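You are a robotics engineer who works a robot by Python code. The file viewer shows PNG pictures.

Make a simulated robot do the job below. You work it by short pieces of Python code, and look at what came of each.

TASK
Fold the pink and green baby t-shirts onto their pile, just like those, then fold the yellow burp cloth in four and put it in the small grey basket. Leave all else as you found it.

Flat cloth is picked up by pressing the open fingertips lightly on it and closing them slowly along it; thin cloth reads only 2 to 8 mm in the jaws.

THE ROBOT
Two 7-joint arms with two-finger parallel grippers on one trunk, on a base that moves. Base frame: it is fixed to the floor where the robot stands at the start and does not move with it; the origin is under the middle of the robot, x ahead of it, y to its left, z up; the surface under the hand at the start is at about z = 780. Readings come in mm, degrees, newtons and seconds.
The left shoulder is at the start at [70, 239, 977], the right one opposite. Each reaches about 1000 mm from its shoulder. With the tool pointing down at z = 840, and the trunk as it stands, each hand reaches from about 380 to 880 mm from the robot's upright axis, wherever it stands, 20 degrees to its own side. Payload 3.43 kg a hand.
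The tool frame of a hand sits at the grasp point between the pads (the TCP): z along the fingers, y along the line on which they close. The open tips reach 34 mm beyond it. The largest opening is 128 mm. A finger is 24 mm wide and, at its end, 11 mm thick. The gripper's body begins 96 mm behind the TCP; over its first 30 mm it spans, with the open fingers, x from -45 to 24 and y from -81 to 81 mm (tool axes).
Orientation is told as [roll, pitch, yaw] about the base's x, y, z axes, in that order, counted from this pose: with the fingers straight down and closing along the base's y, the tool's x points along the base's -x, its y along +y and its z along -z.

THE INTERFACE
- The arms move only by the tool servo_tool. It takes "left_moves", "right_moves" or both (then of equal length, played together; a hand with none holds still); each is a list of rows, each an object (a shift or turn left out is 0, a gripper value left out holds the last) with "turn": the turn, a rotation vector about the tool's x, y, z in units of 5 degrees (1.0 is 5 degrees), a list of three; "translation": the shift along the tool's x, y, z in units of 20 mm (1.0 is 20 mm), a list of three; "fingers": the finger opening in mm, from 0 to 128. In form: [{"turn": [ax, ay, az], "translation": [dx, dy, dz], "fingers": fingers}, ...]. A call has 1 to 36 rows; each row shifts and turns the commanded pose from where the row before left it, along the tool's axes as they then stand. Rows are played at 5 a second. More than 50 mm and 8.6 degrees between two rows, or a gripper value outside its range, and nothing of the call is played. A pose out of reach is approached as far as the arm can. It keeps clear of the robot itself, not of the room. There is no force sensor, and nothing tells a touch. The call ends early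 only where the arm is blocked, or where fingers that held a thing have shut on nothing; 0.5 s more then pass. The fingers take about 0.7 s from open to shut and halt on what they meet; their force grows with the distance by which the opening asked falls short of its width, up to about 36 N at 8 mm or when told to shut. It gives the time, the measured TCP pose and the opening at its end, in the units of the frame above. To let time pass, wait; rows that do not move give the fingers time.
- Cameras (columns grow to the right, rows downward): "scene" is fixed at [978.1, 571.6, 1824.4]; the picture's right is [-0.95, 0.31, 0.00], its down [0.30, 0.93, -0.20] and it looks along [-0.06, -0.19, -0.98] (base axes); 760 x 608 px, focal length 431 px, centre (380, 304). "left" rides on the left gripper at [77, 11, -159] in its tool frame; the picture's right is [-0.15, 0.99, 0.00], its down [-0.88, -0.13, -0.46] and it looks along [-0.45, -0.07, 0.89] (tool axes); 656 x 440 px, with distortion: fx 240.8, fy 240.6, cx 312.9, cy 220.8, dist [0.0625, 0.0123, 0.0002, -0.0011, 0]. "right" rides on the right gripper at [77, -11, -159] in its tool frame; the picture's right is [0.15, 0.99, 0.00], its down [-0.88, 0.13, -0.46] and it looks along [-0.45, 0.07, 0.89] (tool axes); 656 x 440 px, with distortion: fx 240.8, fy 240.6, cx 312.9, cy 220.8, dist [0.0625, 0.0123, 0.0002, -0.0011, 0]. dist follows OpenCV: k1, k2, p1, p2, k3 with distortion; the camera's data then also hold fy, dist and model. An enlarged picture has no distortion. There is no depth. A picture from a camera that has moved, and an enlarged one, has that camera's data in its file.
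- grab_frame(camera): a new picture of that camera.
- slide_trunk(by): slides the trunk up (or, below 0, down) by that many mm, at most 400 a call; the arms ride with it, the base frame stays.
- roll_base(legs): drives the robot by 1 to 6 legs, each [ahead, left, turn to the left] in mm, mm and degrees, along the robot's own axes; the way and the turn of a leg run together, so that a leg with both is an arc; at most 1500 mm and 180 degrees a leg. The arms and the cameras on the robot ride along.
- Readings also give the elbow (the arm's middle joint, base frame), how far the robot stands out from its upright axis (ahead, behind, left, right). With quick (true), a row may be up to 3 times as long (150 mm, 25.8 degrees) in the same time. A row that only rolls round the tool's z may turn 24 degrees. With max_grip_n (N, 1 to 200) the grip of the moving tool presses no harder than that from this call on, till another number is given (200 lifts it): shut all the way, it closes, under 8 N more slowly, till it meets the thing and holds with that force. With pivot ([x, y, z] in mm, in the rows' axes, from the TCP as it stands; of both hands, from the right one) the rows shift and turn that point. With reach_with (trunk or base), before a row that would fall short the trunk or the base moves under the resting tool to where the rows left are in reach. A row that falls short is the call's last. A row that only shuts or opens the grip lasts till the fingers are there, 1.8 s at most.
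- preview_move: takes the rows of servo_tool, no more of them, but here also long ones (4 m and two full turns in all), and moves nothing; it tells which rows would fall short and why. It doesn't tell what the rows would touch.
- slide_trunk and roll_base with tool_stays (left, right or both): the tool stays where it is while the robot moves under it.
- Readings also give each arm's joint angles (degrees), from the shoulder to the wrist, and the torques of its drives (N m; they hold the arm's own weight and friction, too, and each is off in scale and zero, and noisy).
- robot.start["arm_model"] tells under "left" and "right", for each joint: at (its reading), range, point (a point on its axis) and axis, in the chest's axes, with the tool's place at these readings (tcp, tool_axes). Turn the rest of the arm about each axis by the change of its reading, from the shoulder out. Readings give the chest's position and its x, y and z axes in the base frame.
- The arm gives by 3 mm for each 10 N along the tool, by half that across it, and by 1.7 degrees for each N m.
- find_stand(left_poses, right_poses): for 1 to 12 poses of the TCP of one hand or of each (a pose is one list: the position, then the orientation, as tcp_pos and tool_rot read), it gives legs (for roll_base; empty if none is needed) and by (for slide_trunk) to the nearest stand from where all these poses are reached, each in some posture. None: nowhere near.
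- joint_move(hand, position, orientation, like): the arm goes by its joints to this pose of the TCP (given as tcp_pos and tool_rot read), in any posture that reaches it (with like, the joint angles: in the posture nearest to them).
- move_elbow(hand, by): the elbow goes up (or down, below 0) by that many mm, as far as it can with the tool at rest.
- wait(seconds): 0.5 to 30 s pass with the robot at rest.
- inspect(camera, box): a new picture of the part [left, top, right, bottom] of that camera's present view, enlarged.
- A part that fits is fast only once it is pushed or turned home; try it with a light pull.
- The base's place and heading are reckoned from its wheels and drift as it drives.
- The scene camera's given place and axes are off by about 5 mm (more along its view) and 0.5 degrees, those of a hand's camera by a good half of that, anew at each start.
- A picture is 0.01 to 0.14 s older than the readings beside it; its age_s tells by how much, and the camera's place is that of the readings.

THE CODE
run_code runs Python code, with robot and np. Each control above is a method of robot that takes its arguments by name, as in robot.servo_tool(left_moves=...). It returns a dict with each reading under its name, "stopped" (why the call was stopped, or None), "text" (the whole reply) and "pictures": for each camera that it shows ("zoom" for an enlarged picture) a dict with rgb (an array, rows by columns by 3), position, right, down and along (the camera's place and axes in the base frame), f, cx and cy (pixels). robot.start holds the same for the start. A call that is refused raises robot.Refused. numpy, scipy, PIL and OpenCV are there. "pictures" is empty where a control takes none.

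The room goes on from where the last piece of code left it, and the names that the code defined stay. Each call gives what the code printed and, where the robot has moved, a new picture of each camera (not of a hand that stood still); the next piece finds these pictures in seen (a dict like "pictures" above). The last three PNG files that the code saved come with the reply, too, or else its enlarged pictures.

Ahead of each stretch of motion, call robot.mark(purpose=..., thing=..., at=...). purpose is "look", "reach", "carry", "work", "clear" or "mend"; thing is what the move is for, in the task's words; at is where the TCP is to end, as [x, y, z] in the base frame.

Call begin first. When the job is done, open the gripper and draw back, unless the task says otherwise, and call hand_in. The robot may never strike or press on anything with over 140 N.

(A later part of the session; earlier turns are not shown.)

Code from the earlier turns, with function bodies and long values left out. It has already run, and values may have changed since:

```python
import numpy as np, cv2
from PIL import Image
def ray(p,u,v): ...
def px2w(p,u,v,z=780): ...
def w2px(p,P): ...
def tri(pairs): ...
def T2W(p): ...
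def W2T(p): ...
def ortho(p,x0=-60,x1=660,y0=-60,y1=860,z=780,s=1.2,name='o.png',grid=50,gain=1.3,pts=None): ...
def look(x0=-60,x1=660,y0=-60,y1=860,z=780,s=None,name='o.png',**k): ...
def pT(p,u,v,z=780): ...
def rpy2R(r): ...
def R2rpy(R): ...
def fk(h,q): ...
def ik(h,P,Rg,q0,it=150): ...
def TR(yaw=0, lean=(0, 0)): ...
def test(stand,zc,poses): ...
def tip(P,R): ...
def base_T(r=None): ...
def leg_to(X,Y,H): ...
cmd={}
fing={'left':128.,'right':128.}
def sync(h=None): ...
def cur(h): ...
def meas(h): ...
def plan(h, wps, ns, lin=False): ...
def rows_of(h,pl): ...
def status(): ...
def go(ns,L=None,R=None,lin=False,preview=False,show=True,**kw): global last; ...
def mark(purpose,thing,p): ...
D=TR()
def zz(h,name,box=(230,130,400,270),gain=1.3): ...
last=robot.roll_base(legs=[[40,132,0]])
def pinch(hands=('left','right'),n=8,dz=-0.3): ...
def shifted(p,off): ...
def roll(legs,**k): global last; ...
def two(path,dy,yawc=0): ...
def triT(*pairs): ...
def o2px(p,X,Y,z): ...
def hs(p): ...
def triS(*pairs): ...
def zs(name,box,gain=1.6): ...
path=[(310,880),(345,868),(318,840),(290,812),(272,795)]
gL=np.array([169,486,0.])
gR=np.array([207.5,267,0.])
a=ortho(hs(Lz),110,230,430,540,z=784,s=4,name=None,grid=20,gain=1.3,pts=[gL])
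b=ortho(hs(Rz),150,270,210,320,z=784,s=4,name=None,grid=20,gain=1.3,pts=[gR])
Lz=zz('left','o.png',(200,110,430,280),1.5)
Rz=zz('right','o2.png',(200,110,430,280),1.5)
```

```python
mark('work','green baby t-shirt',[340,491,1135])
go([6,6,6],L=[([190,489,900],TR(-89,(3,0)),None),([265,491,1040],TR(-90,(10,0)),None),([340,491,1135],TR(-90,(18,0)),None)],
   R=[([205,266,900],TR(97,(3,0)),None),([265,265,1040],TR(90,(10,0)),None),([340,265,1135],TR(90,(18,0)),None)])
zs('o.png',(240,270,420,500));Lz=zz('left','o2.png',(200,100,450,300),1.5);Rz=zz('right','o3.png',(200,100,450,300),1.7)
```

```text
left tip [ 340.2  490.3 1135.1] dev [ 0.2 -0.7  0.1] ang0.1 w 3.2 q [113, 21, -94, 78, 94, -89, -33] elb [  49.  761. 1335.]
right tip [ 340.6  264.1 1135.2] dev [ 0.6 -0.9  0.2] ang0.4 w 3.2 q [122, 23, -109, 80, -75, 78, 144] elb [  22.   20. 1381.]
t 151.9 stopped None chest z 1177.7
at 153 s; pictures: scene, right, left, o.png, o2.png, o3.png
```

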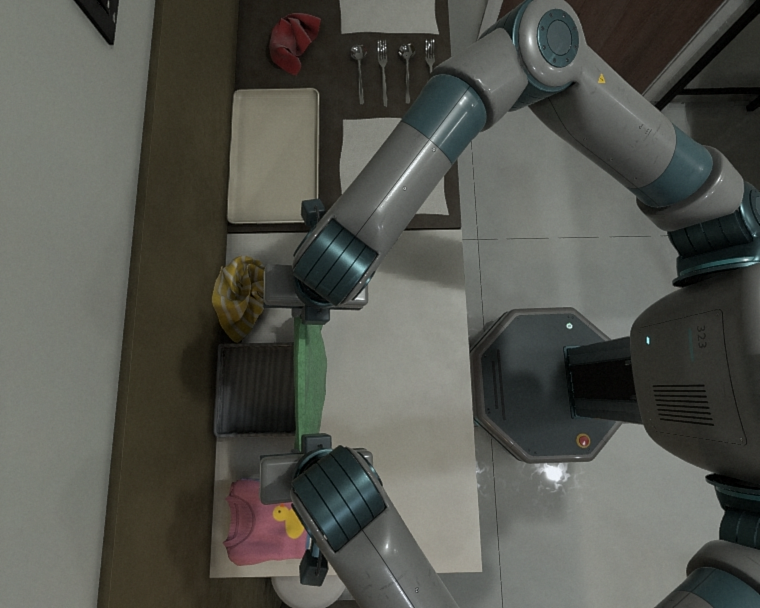

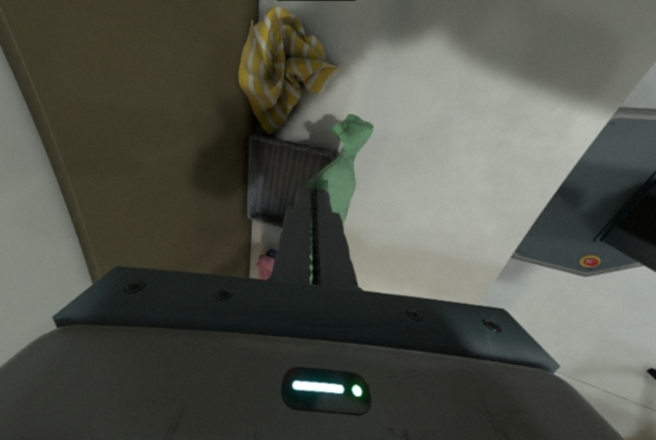

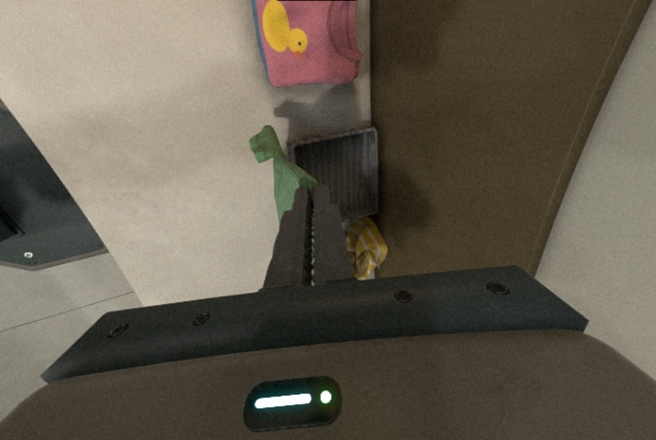

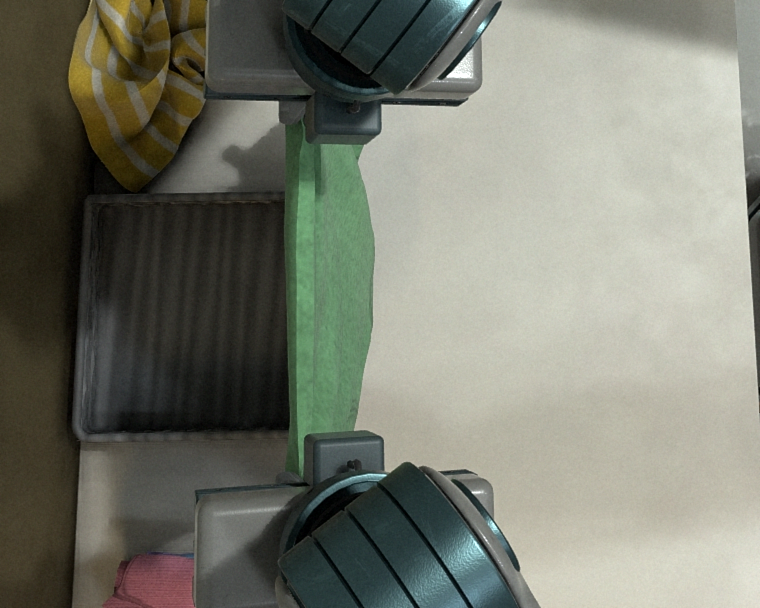

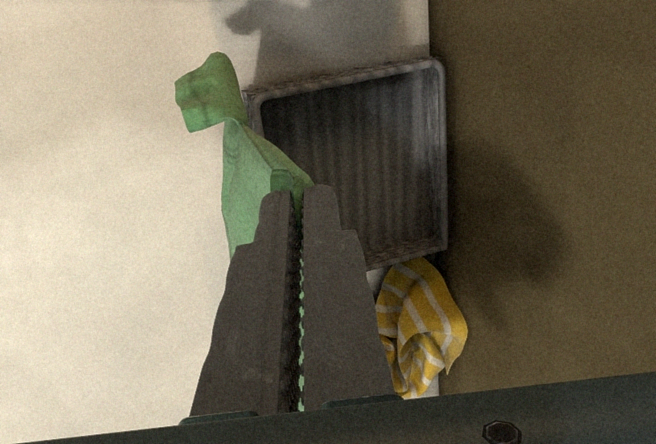

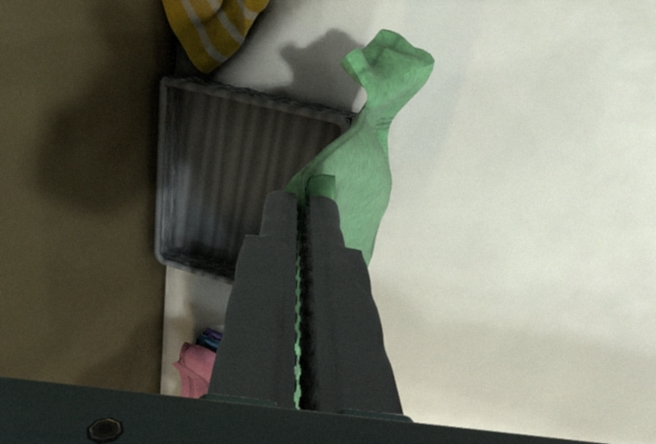

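```python
Lz=zz('left','o.png',(225,112,335,186),1.7);Rz=zz('right','o2.png',(300,102,410,176),1.7)
```

```text
at 154 s; pictures: o.png, o2.png
```

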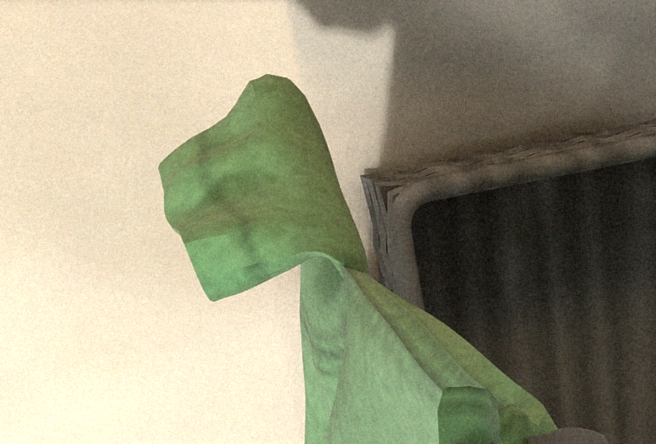

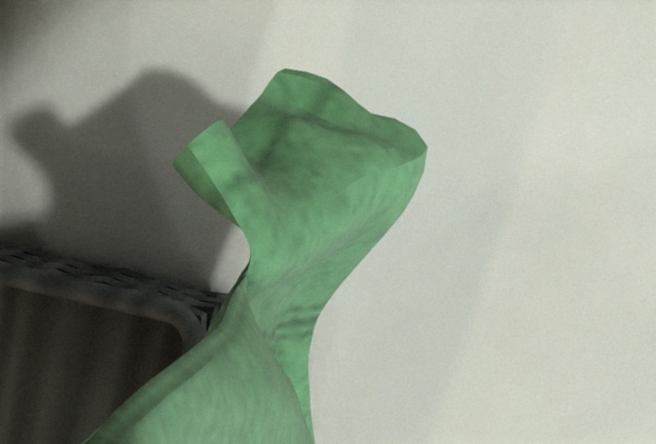

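```python
mark('work','green baby t-shirt',[62,491,794])
path=[(380,1095,20),(335,1072,20),(265,1020,16),(180,935,10),(110,858,5),(62,793,5)]
args=dict(ns=[4,4,4,5,5,5],L=[([x,491,z],TR(-90,(l,0)),None) for x,z,l in path],R=[([x,265,z],TR(90,(l,0)),None) for x,z,l in path])
r=robot.preview_move(**{h+'_moves':rows_of(h,plan(h,args[k],args['ns'])) for h,k in (('left','L'),('right','R'))});print(r['text'])
if 'every row is in reach' in r['text']:
    go(**args)
    p=look(-20,420,140,620,z=785,name='o.png',grid=20,gain=1.6)
```

```text
every row is in reach
left tip [ 62.2 490.  793. ] dev [ 0.2 -1.   0. ] ang0.1 w 3.2 q [88, 29, -109, 127, 71, -76, 11] elb [  57.  819. 1157.]
right tip [ 63.  264.9 793.3] dev [ 1.  -0.1  0.3] ang0.1 w 3.2 q [52, 32, -65, 128, -120, 110, 173] elb [-23. -46. 958.]
t 161.2 stopped None chest z 1177.9
at 161 s; pictures: scene, right, left, o.png
```

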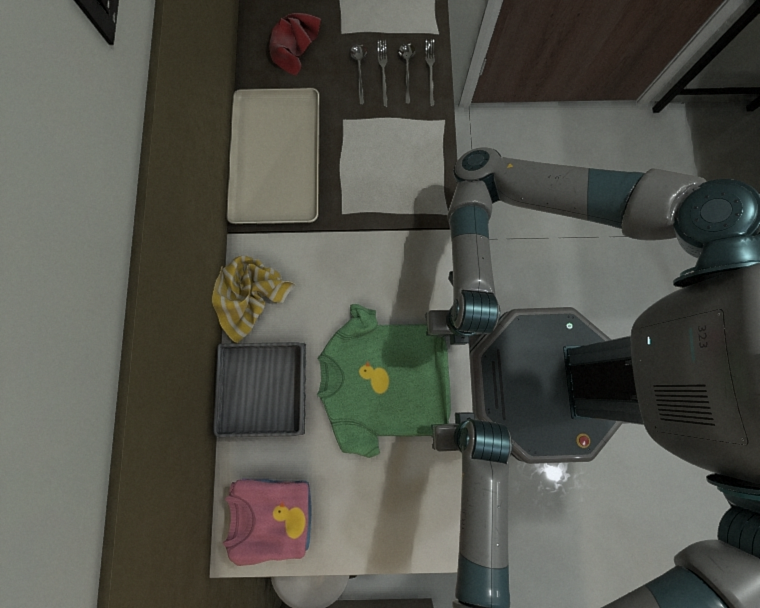

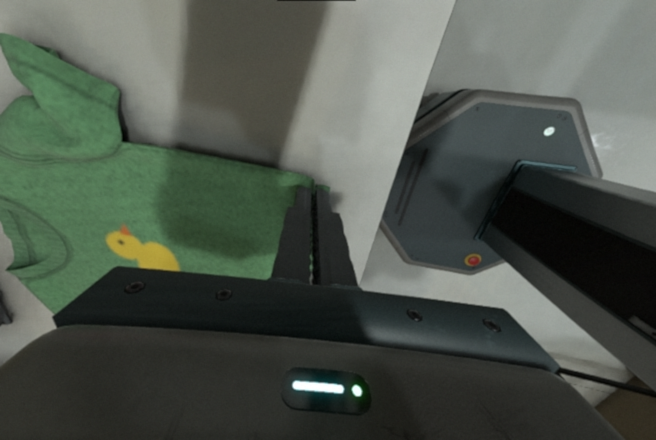

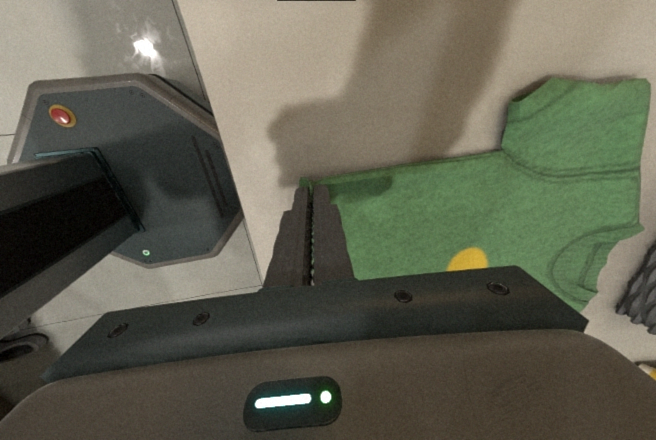

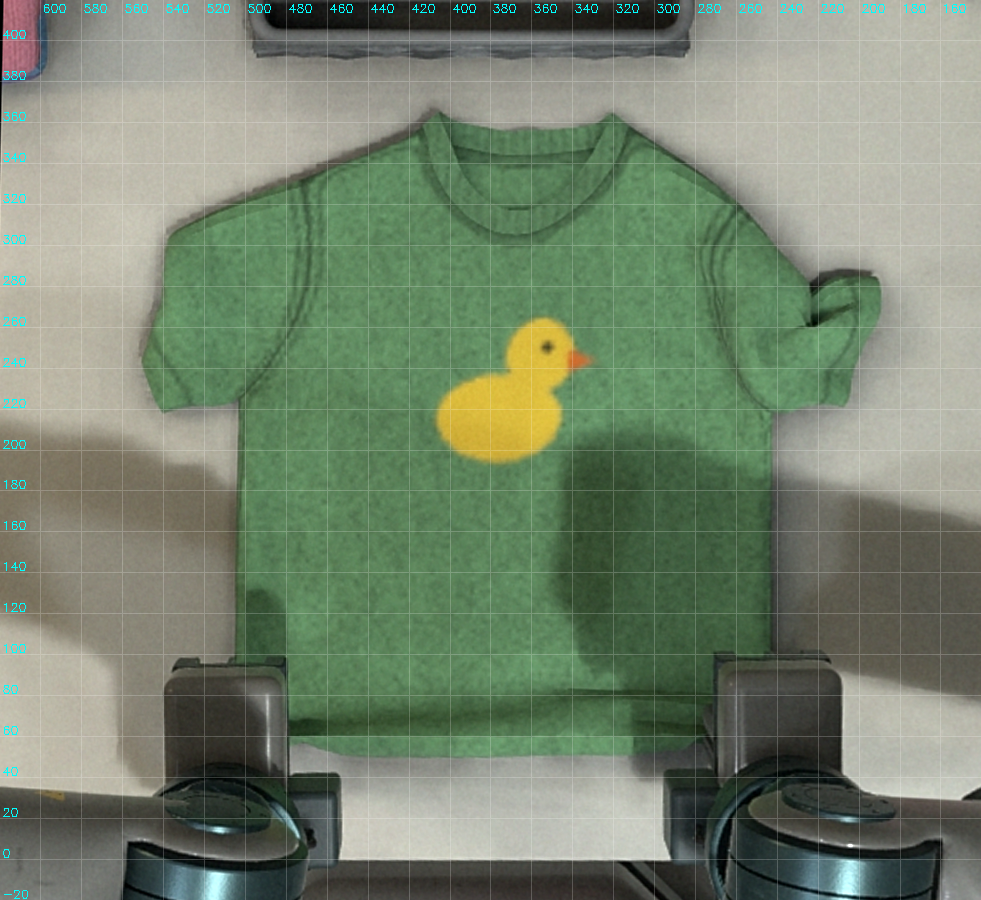

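```python
mark('clear','green baby t-shirt',[45,491,825])
go([3,3],L=[([54,491,792],None,34),([42,491,825],None,40)],R=[([54,265,792],None,34),([42,265,825],None,40)],show=False)
mark('reach','green baby t-shirt',[326,305,815])
args=dict(ns=[7,7,4],L=[([45,470,850],TR(-60),36),([38,345,840],TR(-12),36),([38,305,815],D,36)],R=[([190,270,860],TR(128),36),([310,298,845],TR(170),36),([326,305,815],TR(180),36)])
go(**args)
p=look(-20,420,140,620,z=785,name='o.png',grid=20,gain=1.6)
Lz=zz('left','o2.png',(180,100,600,290),1.5);Rz=zz('right','o2.png',(120,110,480,300),1.5)
a=ortho(hs(Rz),260,400,180,520,z=784,s=2.8,name=None,grid=20,gain=1.3,pts=[(326,305)]);b=ortho(hs(Lz),-20,100,180,520,z=784,s=2.8,name=None,grid=20,gain=1.3,pts=[(38,305)])
Image.fromarray(np.vstack([a,b])).save('o2.png')
```

```text
left tip [ 40.3 304.1 807.5] dev [ 2.3 -0.9 -7.5] ang0.0 w 35.2 q [84, 5, -100, 110, 81, -82, 106] elb [  96.  639. 1129.]
right tip [333.4 305.3 794.9] dev [  7.4   0.3 -20.1] ang0.2 w 35.2 q [76, 14, -79, 64, -106, 90, 48] elb [  80.   80. 1078.]
t 167.6 stopped None chest z 1176.6
at 168 s; pictures: scene, right, left, o.png, o2.png
```

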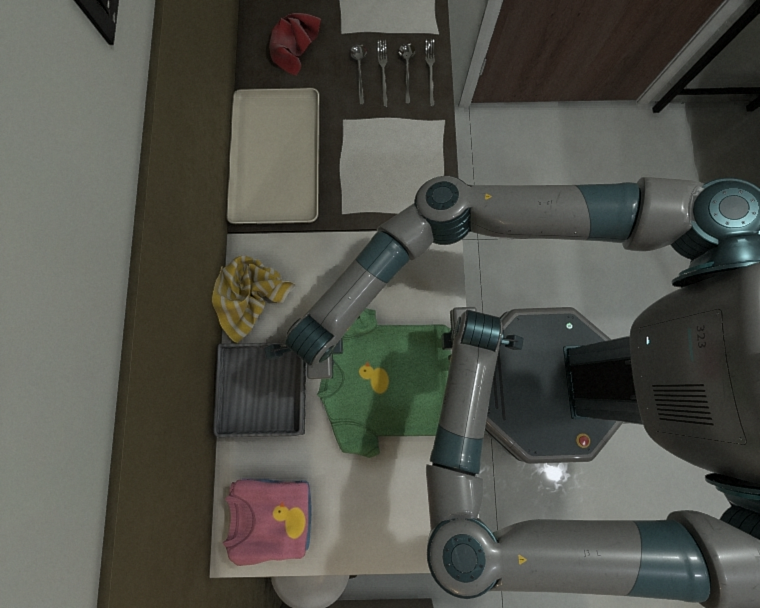

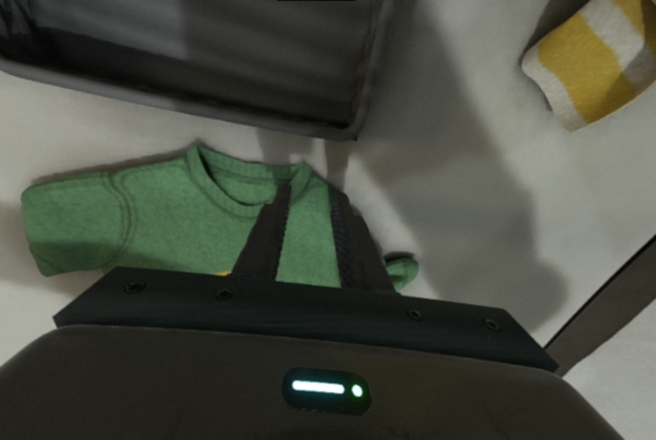

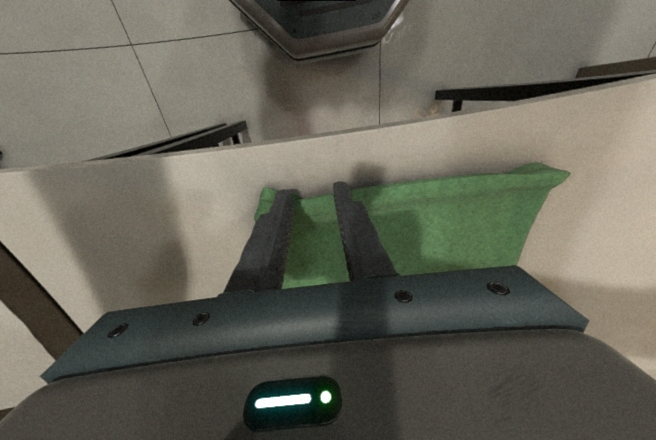

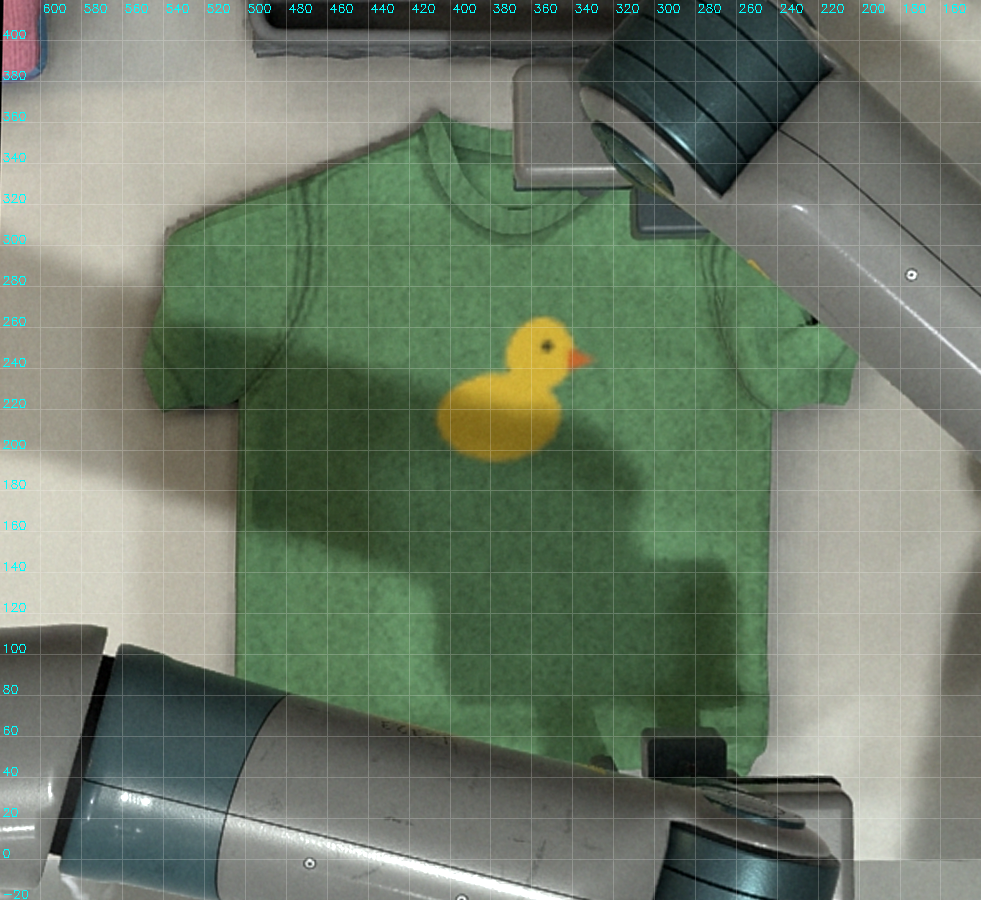

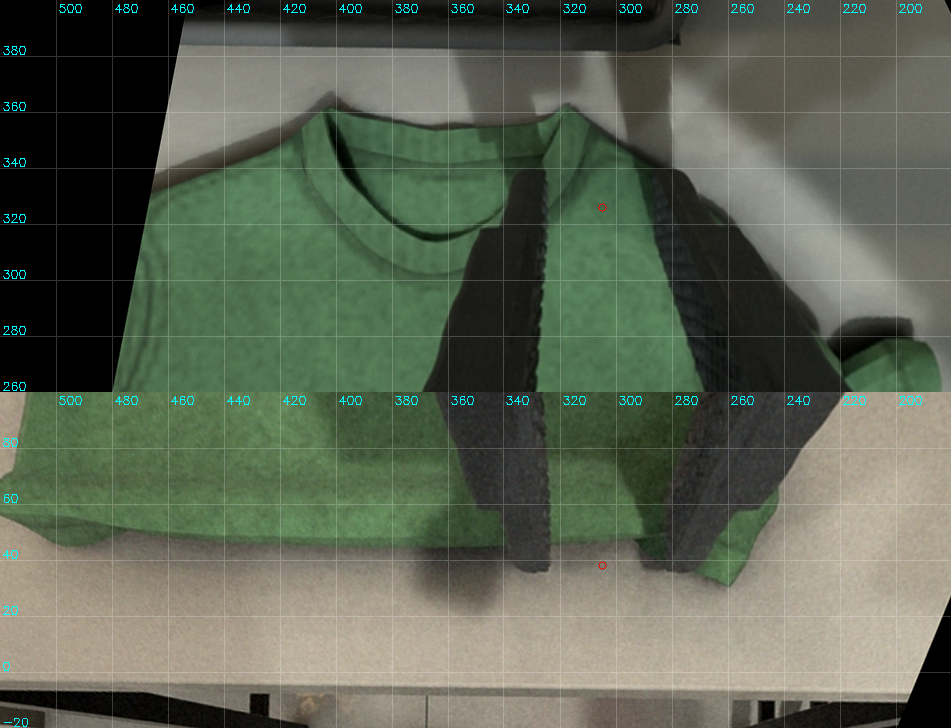

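```python
print(last['text'])
sync()
zz('left','o.png',(235,160,375,254),1.6);zz('left','o2.png',(430,135,590,242),1.6)
p=look(0,140,220,540,z=785,name='o3.png',grid=20,gain=1.8)
```

```text
t: 167.6
left_tcp_pos: [784.5, 536.3, 841.5]
left_tool_rot: [0.0, 0.0, -16.8]
left_width: 35.2
left_joint angles: [84.3, 4.7, -99.6, 109.5, 81.0, -82.5, 106.0]
left_joint torques: [23.23, -0.09, 9.25, 1.45, -0.18, -0.01, -0.15]
left_elbow: [933.0, 836.0, 1129.0]
right_tcp_pos: [1065.4, 452.6, 828.9]
right_tool_rot: [-0.2, 0.0, 163.3]
right_width: 35.2
right_joint angles: [75.6, 14.5, -79.2, 63.8, -105.7, 89.7, 47.9]
right_joint torques: [34.01, 0.07, 6.26, 3.28, 0.3, 0.18, -0.04]
right_elbow: [756.0, 306.0, 1078.0]
left joints allow a turn about the tool's z of: [270.0, -70.0]
right joints allow a turn about the tool's z of: [130.0, -220.0]
trunk travel left (down, up): [-658.0, 282.0]
robot x, y, heading: [388.7, 745.6, -16.6]
stands out: [840.0, 300.0, 310.0, 400.0]
chest position: [392.2, 745.5, 1176.6]
chest axes: [[0.9574, -0.2887, -0.0048], [0.2887, 0.9574, 0.0005], [0.0045, -0.0019, 1.0]]
at 168 s; pictures: o.png, o2.png, o3.png
```

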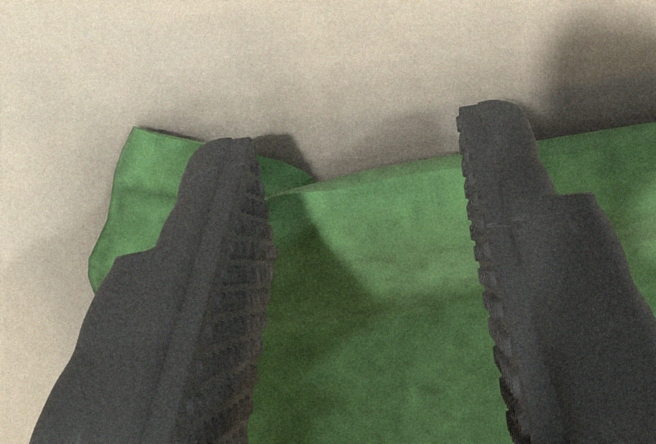

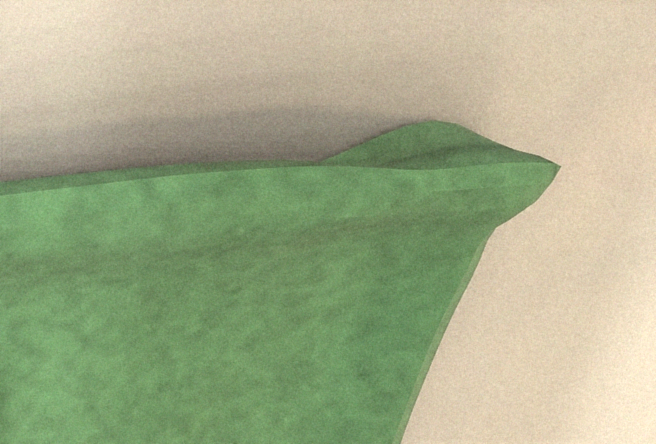

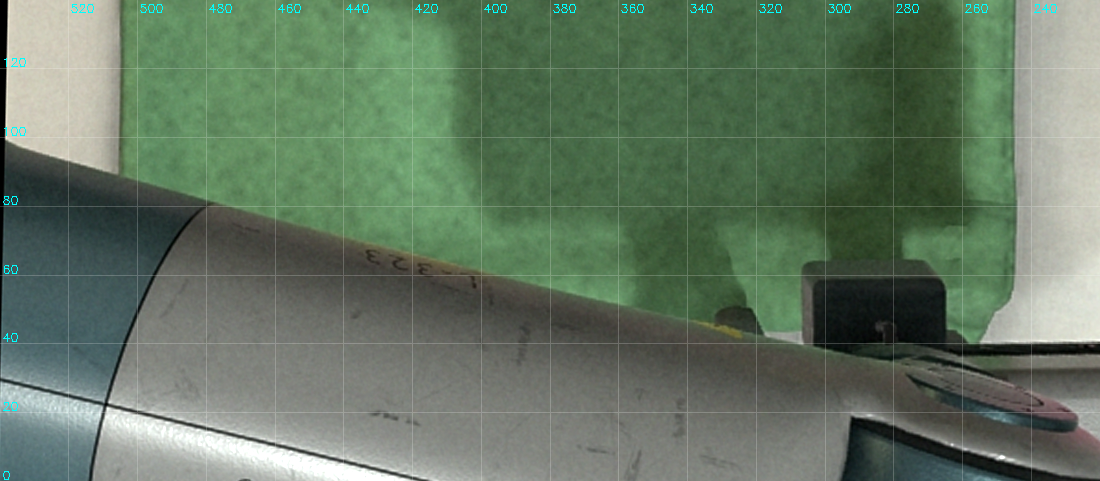

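```python
STD=('t:','left_','right_','trunk travel','robot x','stands out','chest ','left joints allow','right joints allow')
def extra(r): return [l for l in r['text'].split('\n') if not l.startswith(STD)]
def go(ns,L=None,R=None,lin=False,preview=False,show=True,**kw):
    global last
    pls={h:plan(h,w,ns,lin) for h,w in (('left',L),('right',R)) if w}
    rows={h:rows_of(h,pl) for h,pl in pls.items()}
    mt=max(np.linalg.norm(r['translation'])*20 for rr in rows.values() for r in rr);ma=max(np.linalg.norm(r['turn'])*5 for rr in rows.values() for r in rr)
    pv=robot.preview_move(**{h+'_moves':r[:36] for h,r in rows.items()})['text']
    if preview:
        print('max step %.0f mm %.1f deg'%(mt,ma),pv);return
    if 'every row is in reach' not in pv: raise RuntimeError(pv)
    assert kw.get('quick') or (mt<=50 and ma<=8.6),(mt,ma)
    assert sum(ns)<=36
    last=robot.servo_tool(**{h+'_moves':r for h,r in rows.items()},**kw)
    for h,pl in pls.items():
        e=pl[-1];cmd[h]=(e[0],e[1]);fing[h]=e[2]
    if extra(last): print(extra(last))
    dv=max(np.linalg.norm(meas(h)[0]-cur(h)[0]) for h in pls)
    if last['stopped'] or dv>6.5:
        status();sync();raise RuntimeError('off plan: %s %.1f'%(last['stopped'],dv))
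    if show: status()
    return True
mark('reach','green baby t-shirt',[327,304,782])
go([3,3],L=[([45,307,797],D,None),([45,307,781.5],D,None)],R=[([328,303,790],TR(180),None),([327,303,781.8],TR(180),None)])
zz('left','o.png',(235,140,395,254),1.6);zz('right','o2.png',(235,140,395,254),1.6)
```

```text
left tip [ 45.1 307.2 784. ] dev [0.1 0.2 2.5] ang0.2 w 35.2 q [82, 5, -101, 108, 79, -81, 105] elb [  93.  642. 1113.]
right tip [327.4 302.9 783.2] dev [ 0.4 -0.1  1.4] ang0.2 w 35.2 q [74, 15, -80, 65, -106, 89, 48] elb [  77.   75. 1070.]
t 169.1 stopped None chest z 1176.8
at 169 s; pictures: scene, right, left, o.png, o2.png
```

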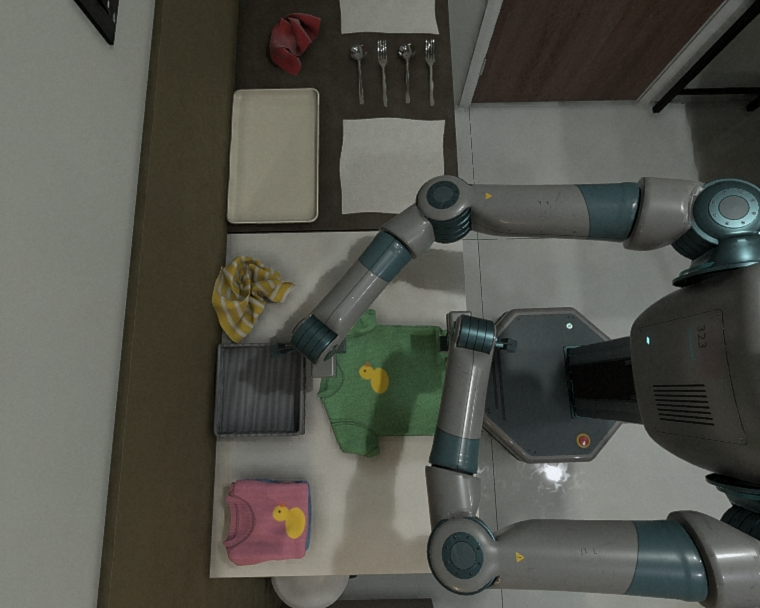

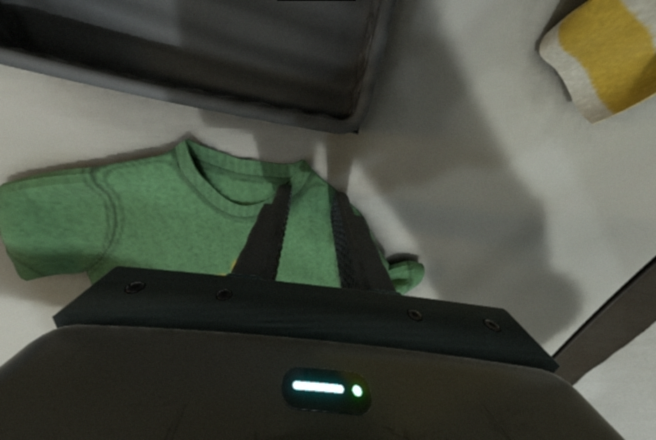

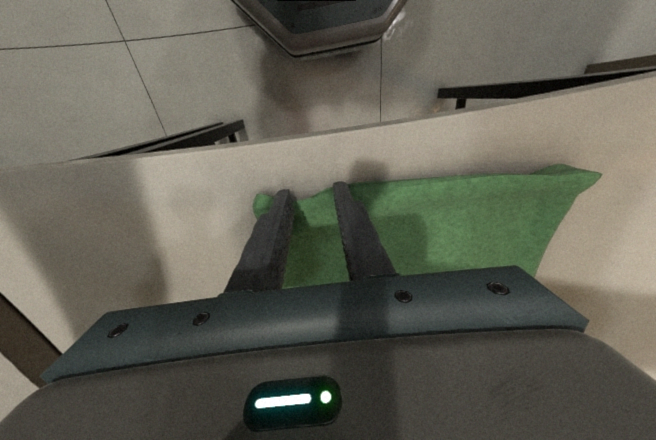

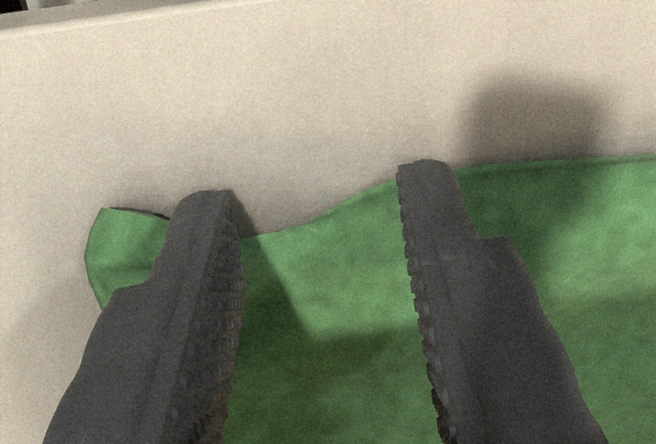

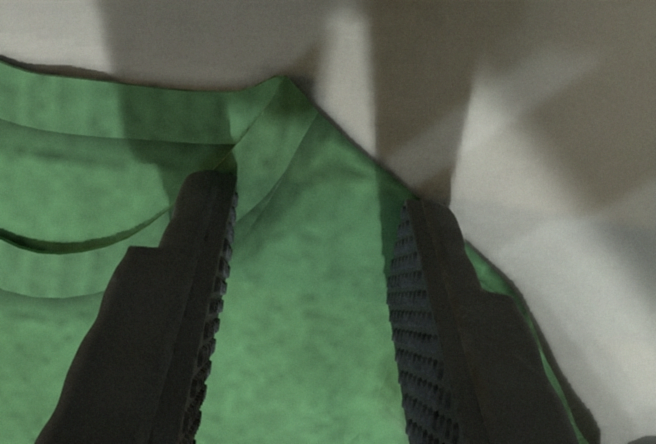

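```python
mark('work','green baby t-shirt',[327,428,935])
pinch()
F=lambda l:TR(180,(0,l))
go([6,6],L=[([33,348,860],TR(0,(0,5)),None),([25,428,935],TR(0,(0,15)),None)],R=[([327,345,860],F(5),None),([327,426,935],F(15),None)])
zz('left','o.png',(250,110,400,220),1.5);zz('right','o2.png',(200,100,430,260),1.6)
p=look(-20,420,280,620,z=785,name='o3.png',grid=20,gain=1.6)
```

```text
left tip [ 45.  306.4 783.8] dev [ 0.  -0.6  2.6] ang0.2 w 2.4 q [82, 5, -101, 108, 79, -81, 104] elb [  93.  642. 1112.]
right tip [327.5 303.  783.1] dev [ 0.5 -0.   1.6] ang0.2 w 3.6 q [75, 15, -80, 65, -106, 89, 48] elb [  77.   78. 1071.]
t 172.2 stopped None chest z 1176.6
left tip [ 25.1 428.7 934.9] dev [ 0.1  0.7 -0.1] ang0.3 w 2.4 q [98, 12, -95, 120, 100, -98, 107] elb [  90.  693. 1234.]
right tip [327.4 426.3 935.4] dev [0.4 0.3 0.4] ang0.1 w 3.6 q [83, 9, -70, 64, -96, 91, 53] elb [  94.  121. 1130.]
t 175.3 stopped None chest z 1173.9
at 176 s; pictures: scene, right, left, o.png, o2.png, o3.png
```

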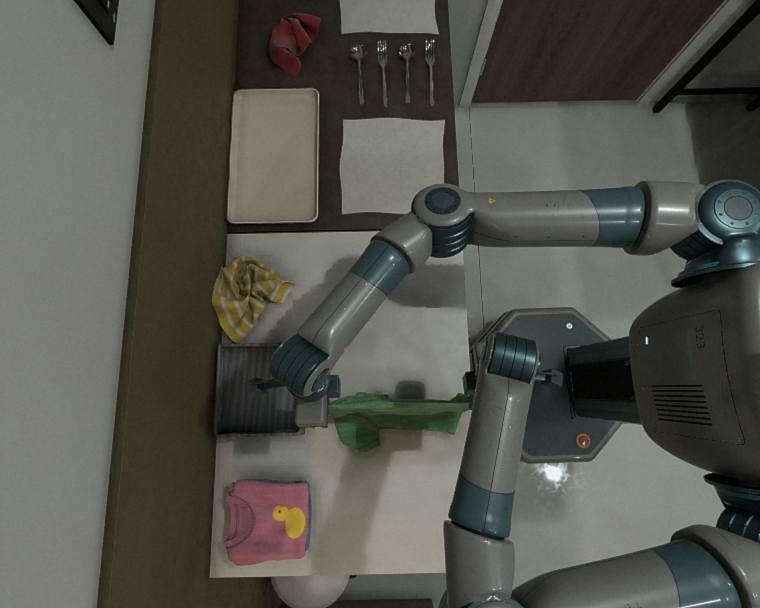

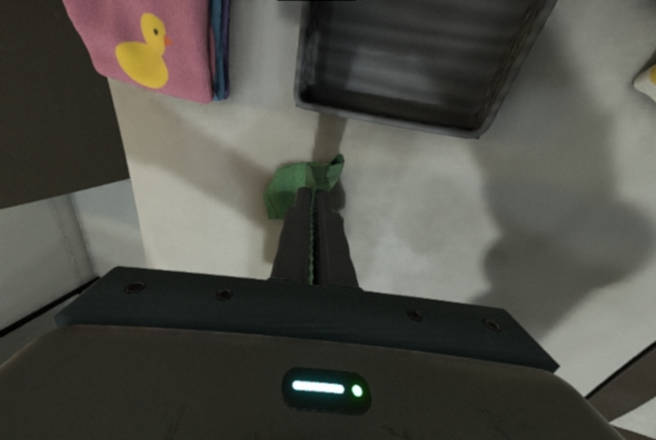

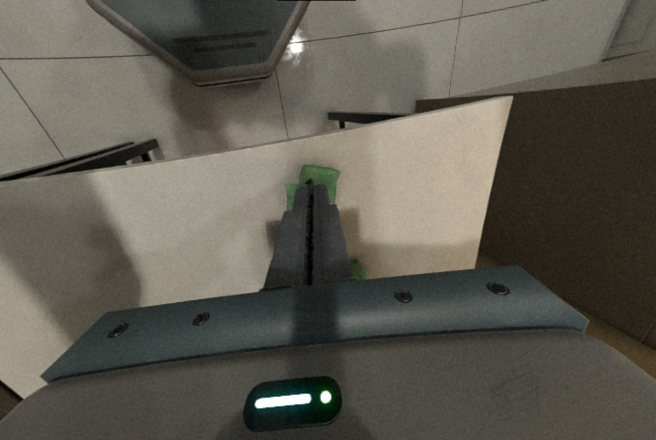

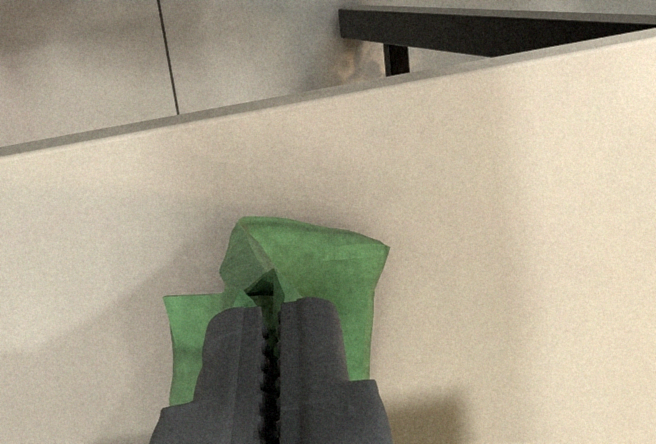

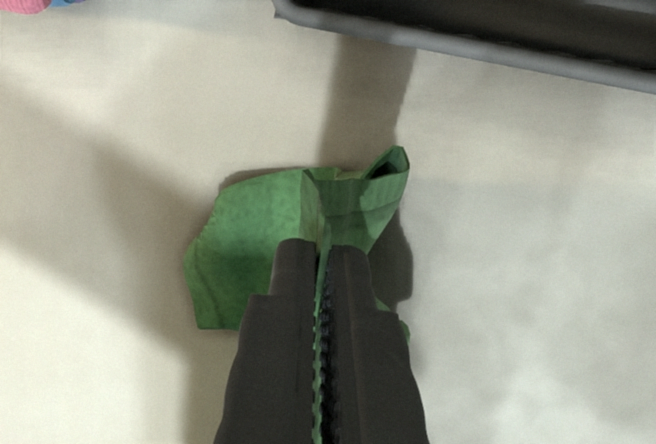

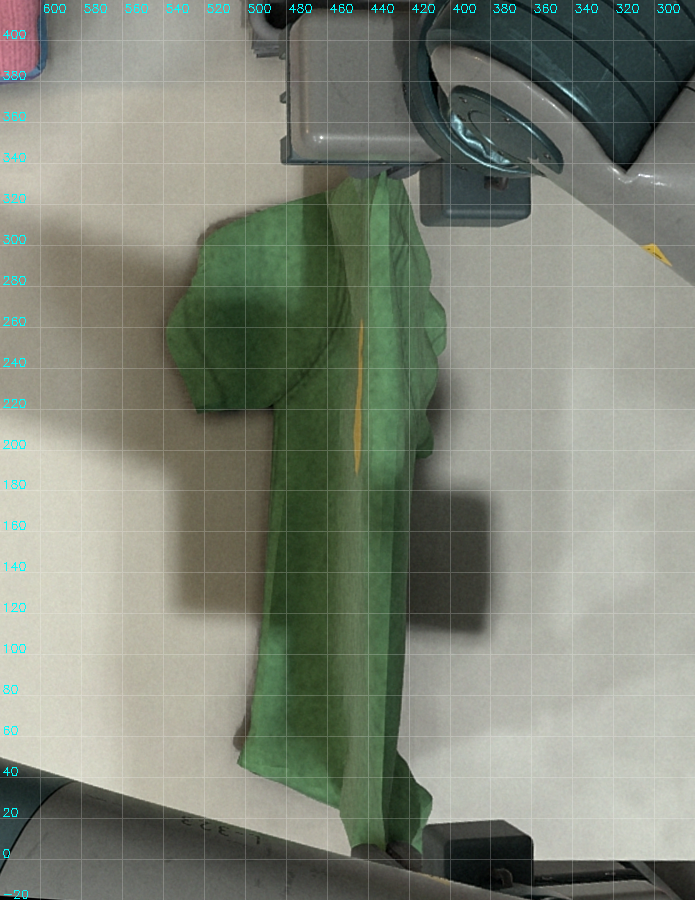

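```python
mark('work','green baby t-shirt',[328,249,792])
path=[(383,917,22),(335,876,27),(295,829,28),(249,792,28)]
go([4,4,4,5],L=[([23,y,z],TR(0,(0,l)),None) for y,z,l in path],R=[([328,y,z],F(l),None) for y,z,l in path])
zz('left','o.png',(260,110,470,250),1.5);zz('right','o2.png',(130,100,380,270),1.6)
p=look(-20,400,200,520,z=785,name='o3.png',grid=20,gain=1.6)
```

```text
left tip [ 23.3 248.9 791.9] dev [ 0.3 -0.1 -0.1] ang0.2 w 2.4 q [86, -22, -110, 79, 95, -98, 102] elb [  53.  448. 1142.]
right tip [327.8 248.6 791.8] dev [-0.2 -0.4 -0.2] ang0.1 w 3.6 q [64, 30, -63, 68, -92, 79, 31] elb [  25.  -29. 1025.]
t 179.9 stopped None chest z 1178.1
at 181 s; pictures: scene, right, left, o.png, o2.png, o3.png
```

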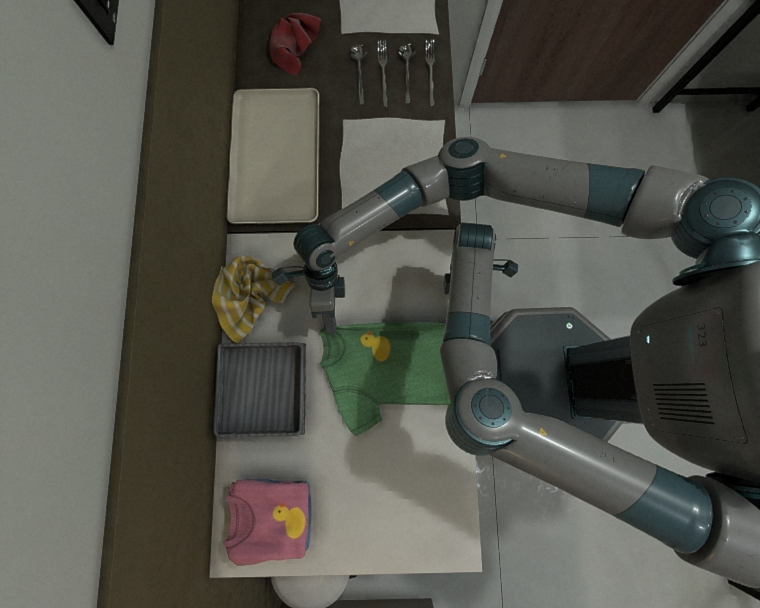

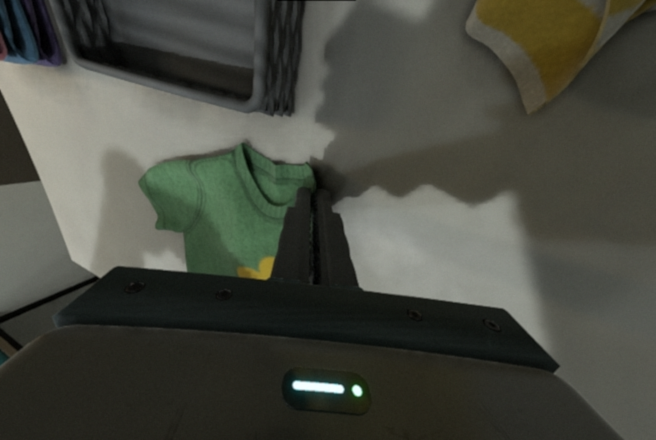

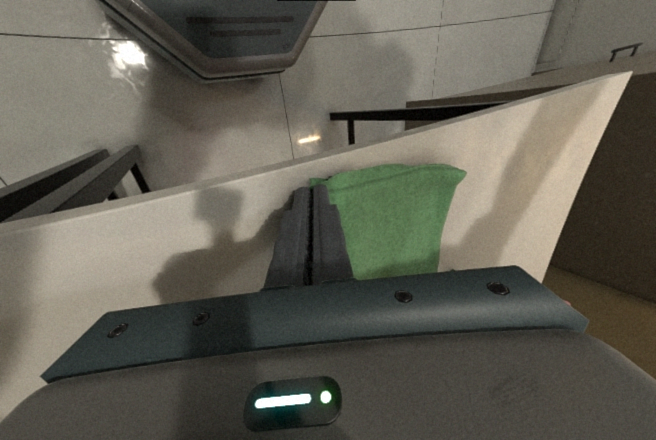

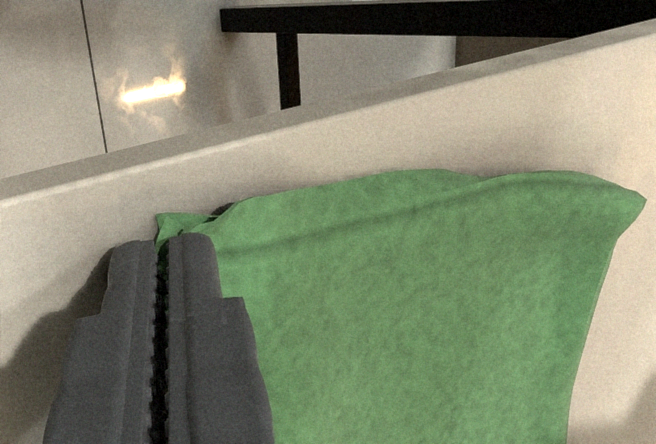

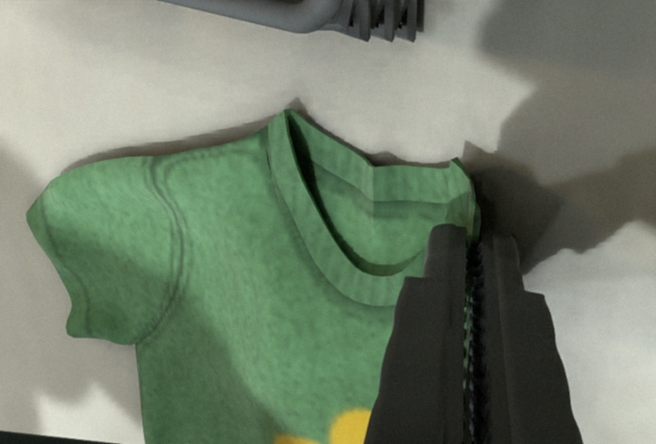

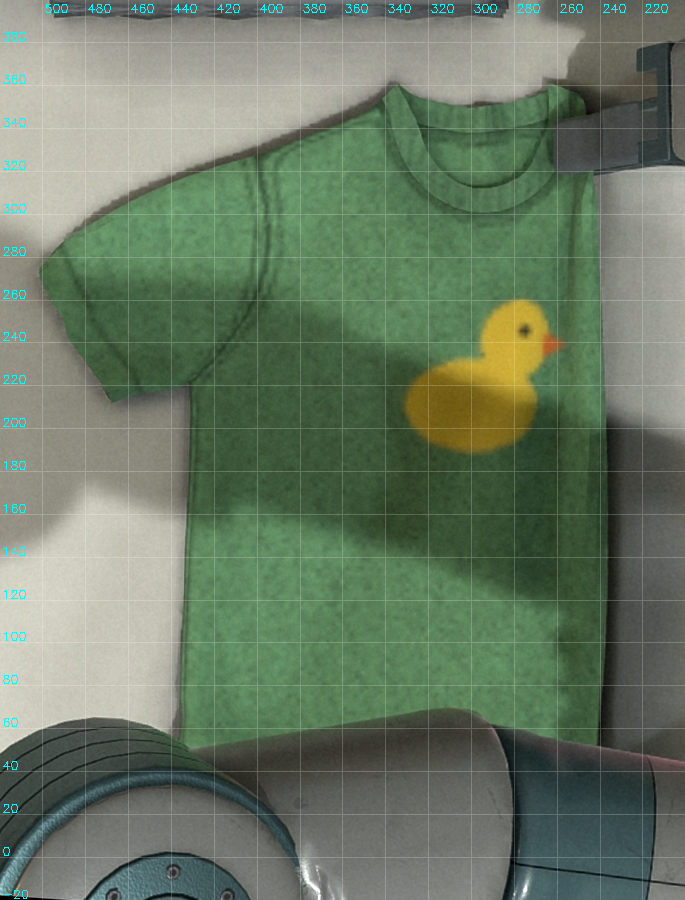

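```python
mark('clear','green baby t-shirt',[288,249,830])
go([3,3,5],L=[([23,247,794],None,20),([23,236,812],TR(0,(0,22)),30),([-10,249,830],D,36)],R=[([328,247,794],None,20),([328,236,812],F(22),30),([288,249,830],F(0),36)])
mark('reach','green baby t-shirt',[328,368,830])
roll([[40,118,0]]);status()
p=look(-20,400,200,520,z=785,name='o.png',grid=20,gain=1.6)
Lz=zz('left','o3.png',(140,120,440,290),1.5);Rz=zz('right','o2.png',(120,110,500,300),1.5)
a=ortho(hs(Rz),240,400,200,520,z=784,s=2.8,name=None,grid=20,gain=1.3);b=ortho(hs(Lz),-20,100,200,520,z=784,s=2.8,name=None,grid=20,gain=1.3)
Image.fromarray(np.vstack([a,b])).save('o2.png')
```

```text
left tip [-10.1 249.  829.7] dev [-0.1  0.  -0.3] ang0.1 w 36.4 q [87, -4, -100, 109, 84, -82, 114] elb [  92.  571. 1154.]
right tip [288.2 248.2 829.8] dev [ 0.2 -0.8 -0.2] ang0.2 w 36.4 q [75, 25, -75, 81, -105, 95, 53] elb [  58.    3. 1080.]
t 185.7 stopped None chest z 1178.1
base [-3.64e+02  5.18e+02 -3.00e-01]
left tip [ 29.6 367.5 829.6] dev [0. 0. 0.] ang0.0 w 36.4 q [87, -4, -100, 109, 84, -82, 114] elb [ 133.  690. 1154.]
right tip [327.8 365.9 829.8] dev [0. 0. 0.] ang0.0 w 36.4 q [75, 25, -75, 81, -105, 95, 53] elb [  96.  122. 1080.]
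t 187.7 stopped None chest z 1178.1
at 188 s; pictures: scene, right, left, o.png, o3.png, o2.png
```

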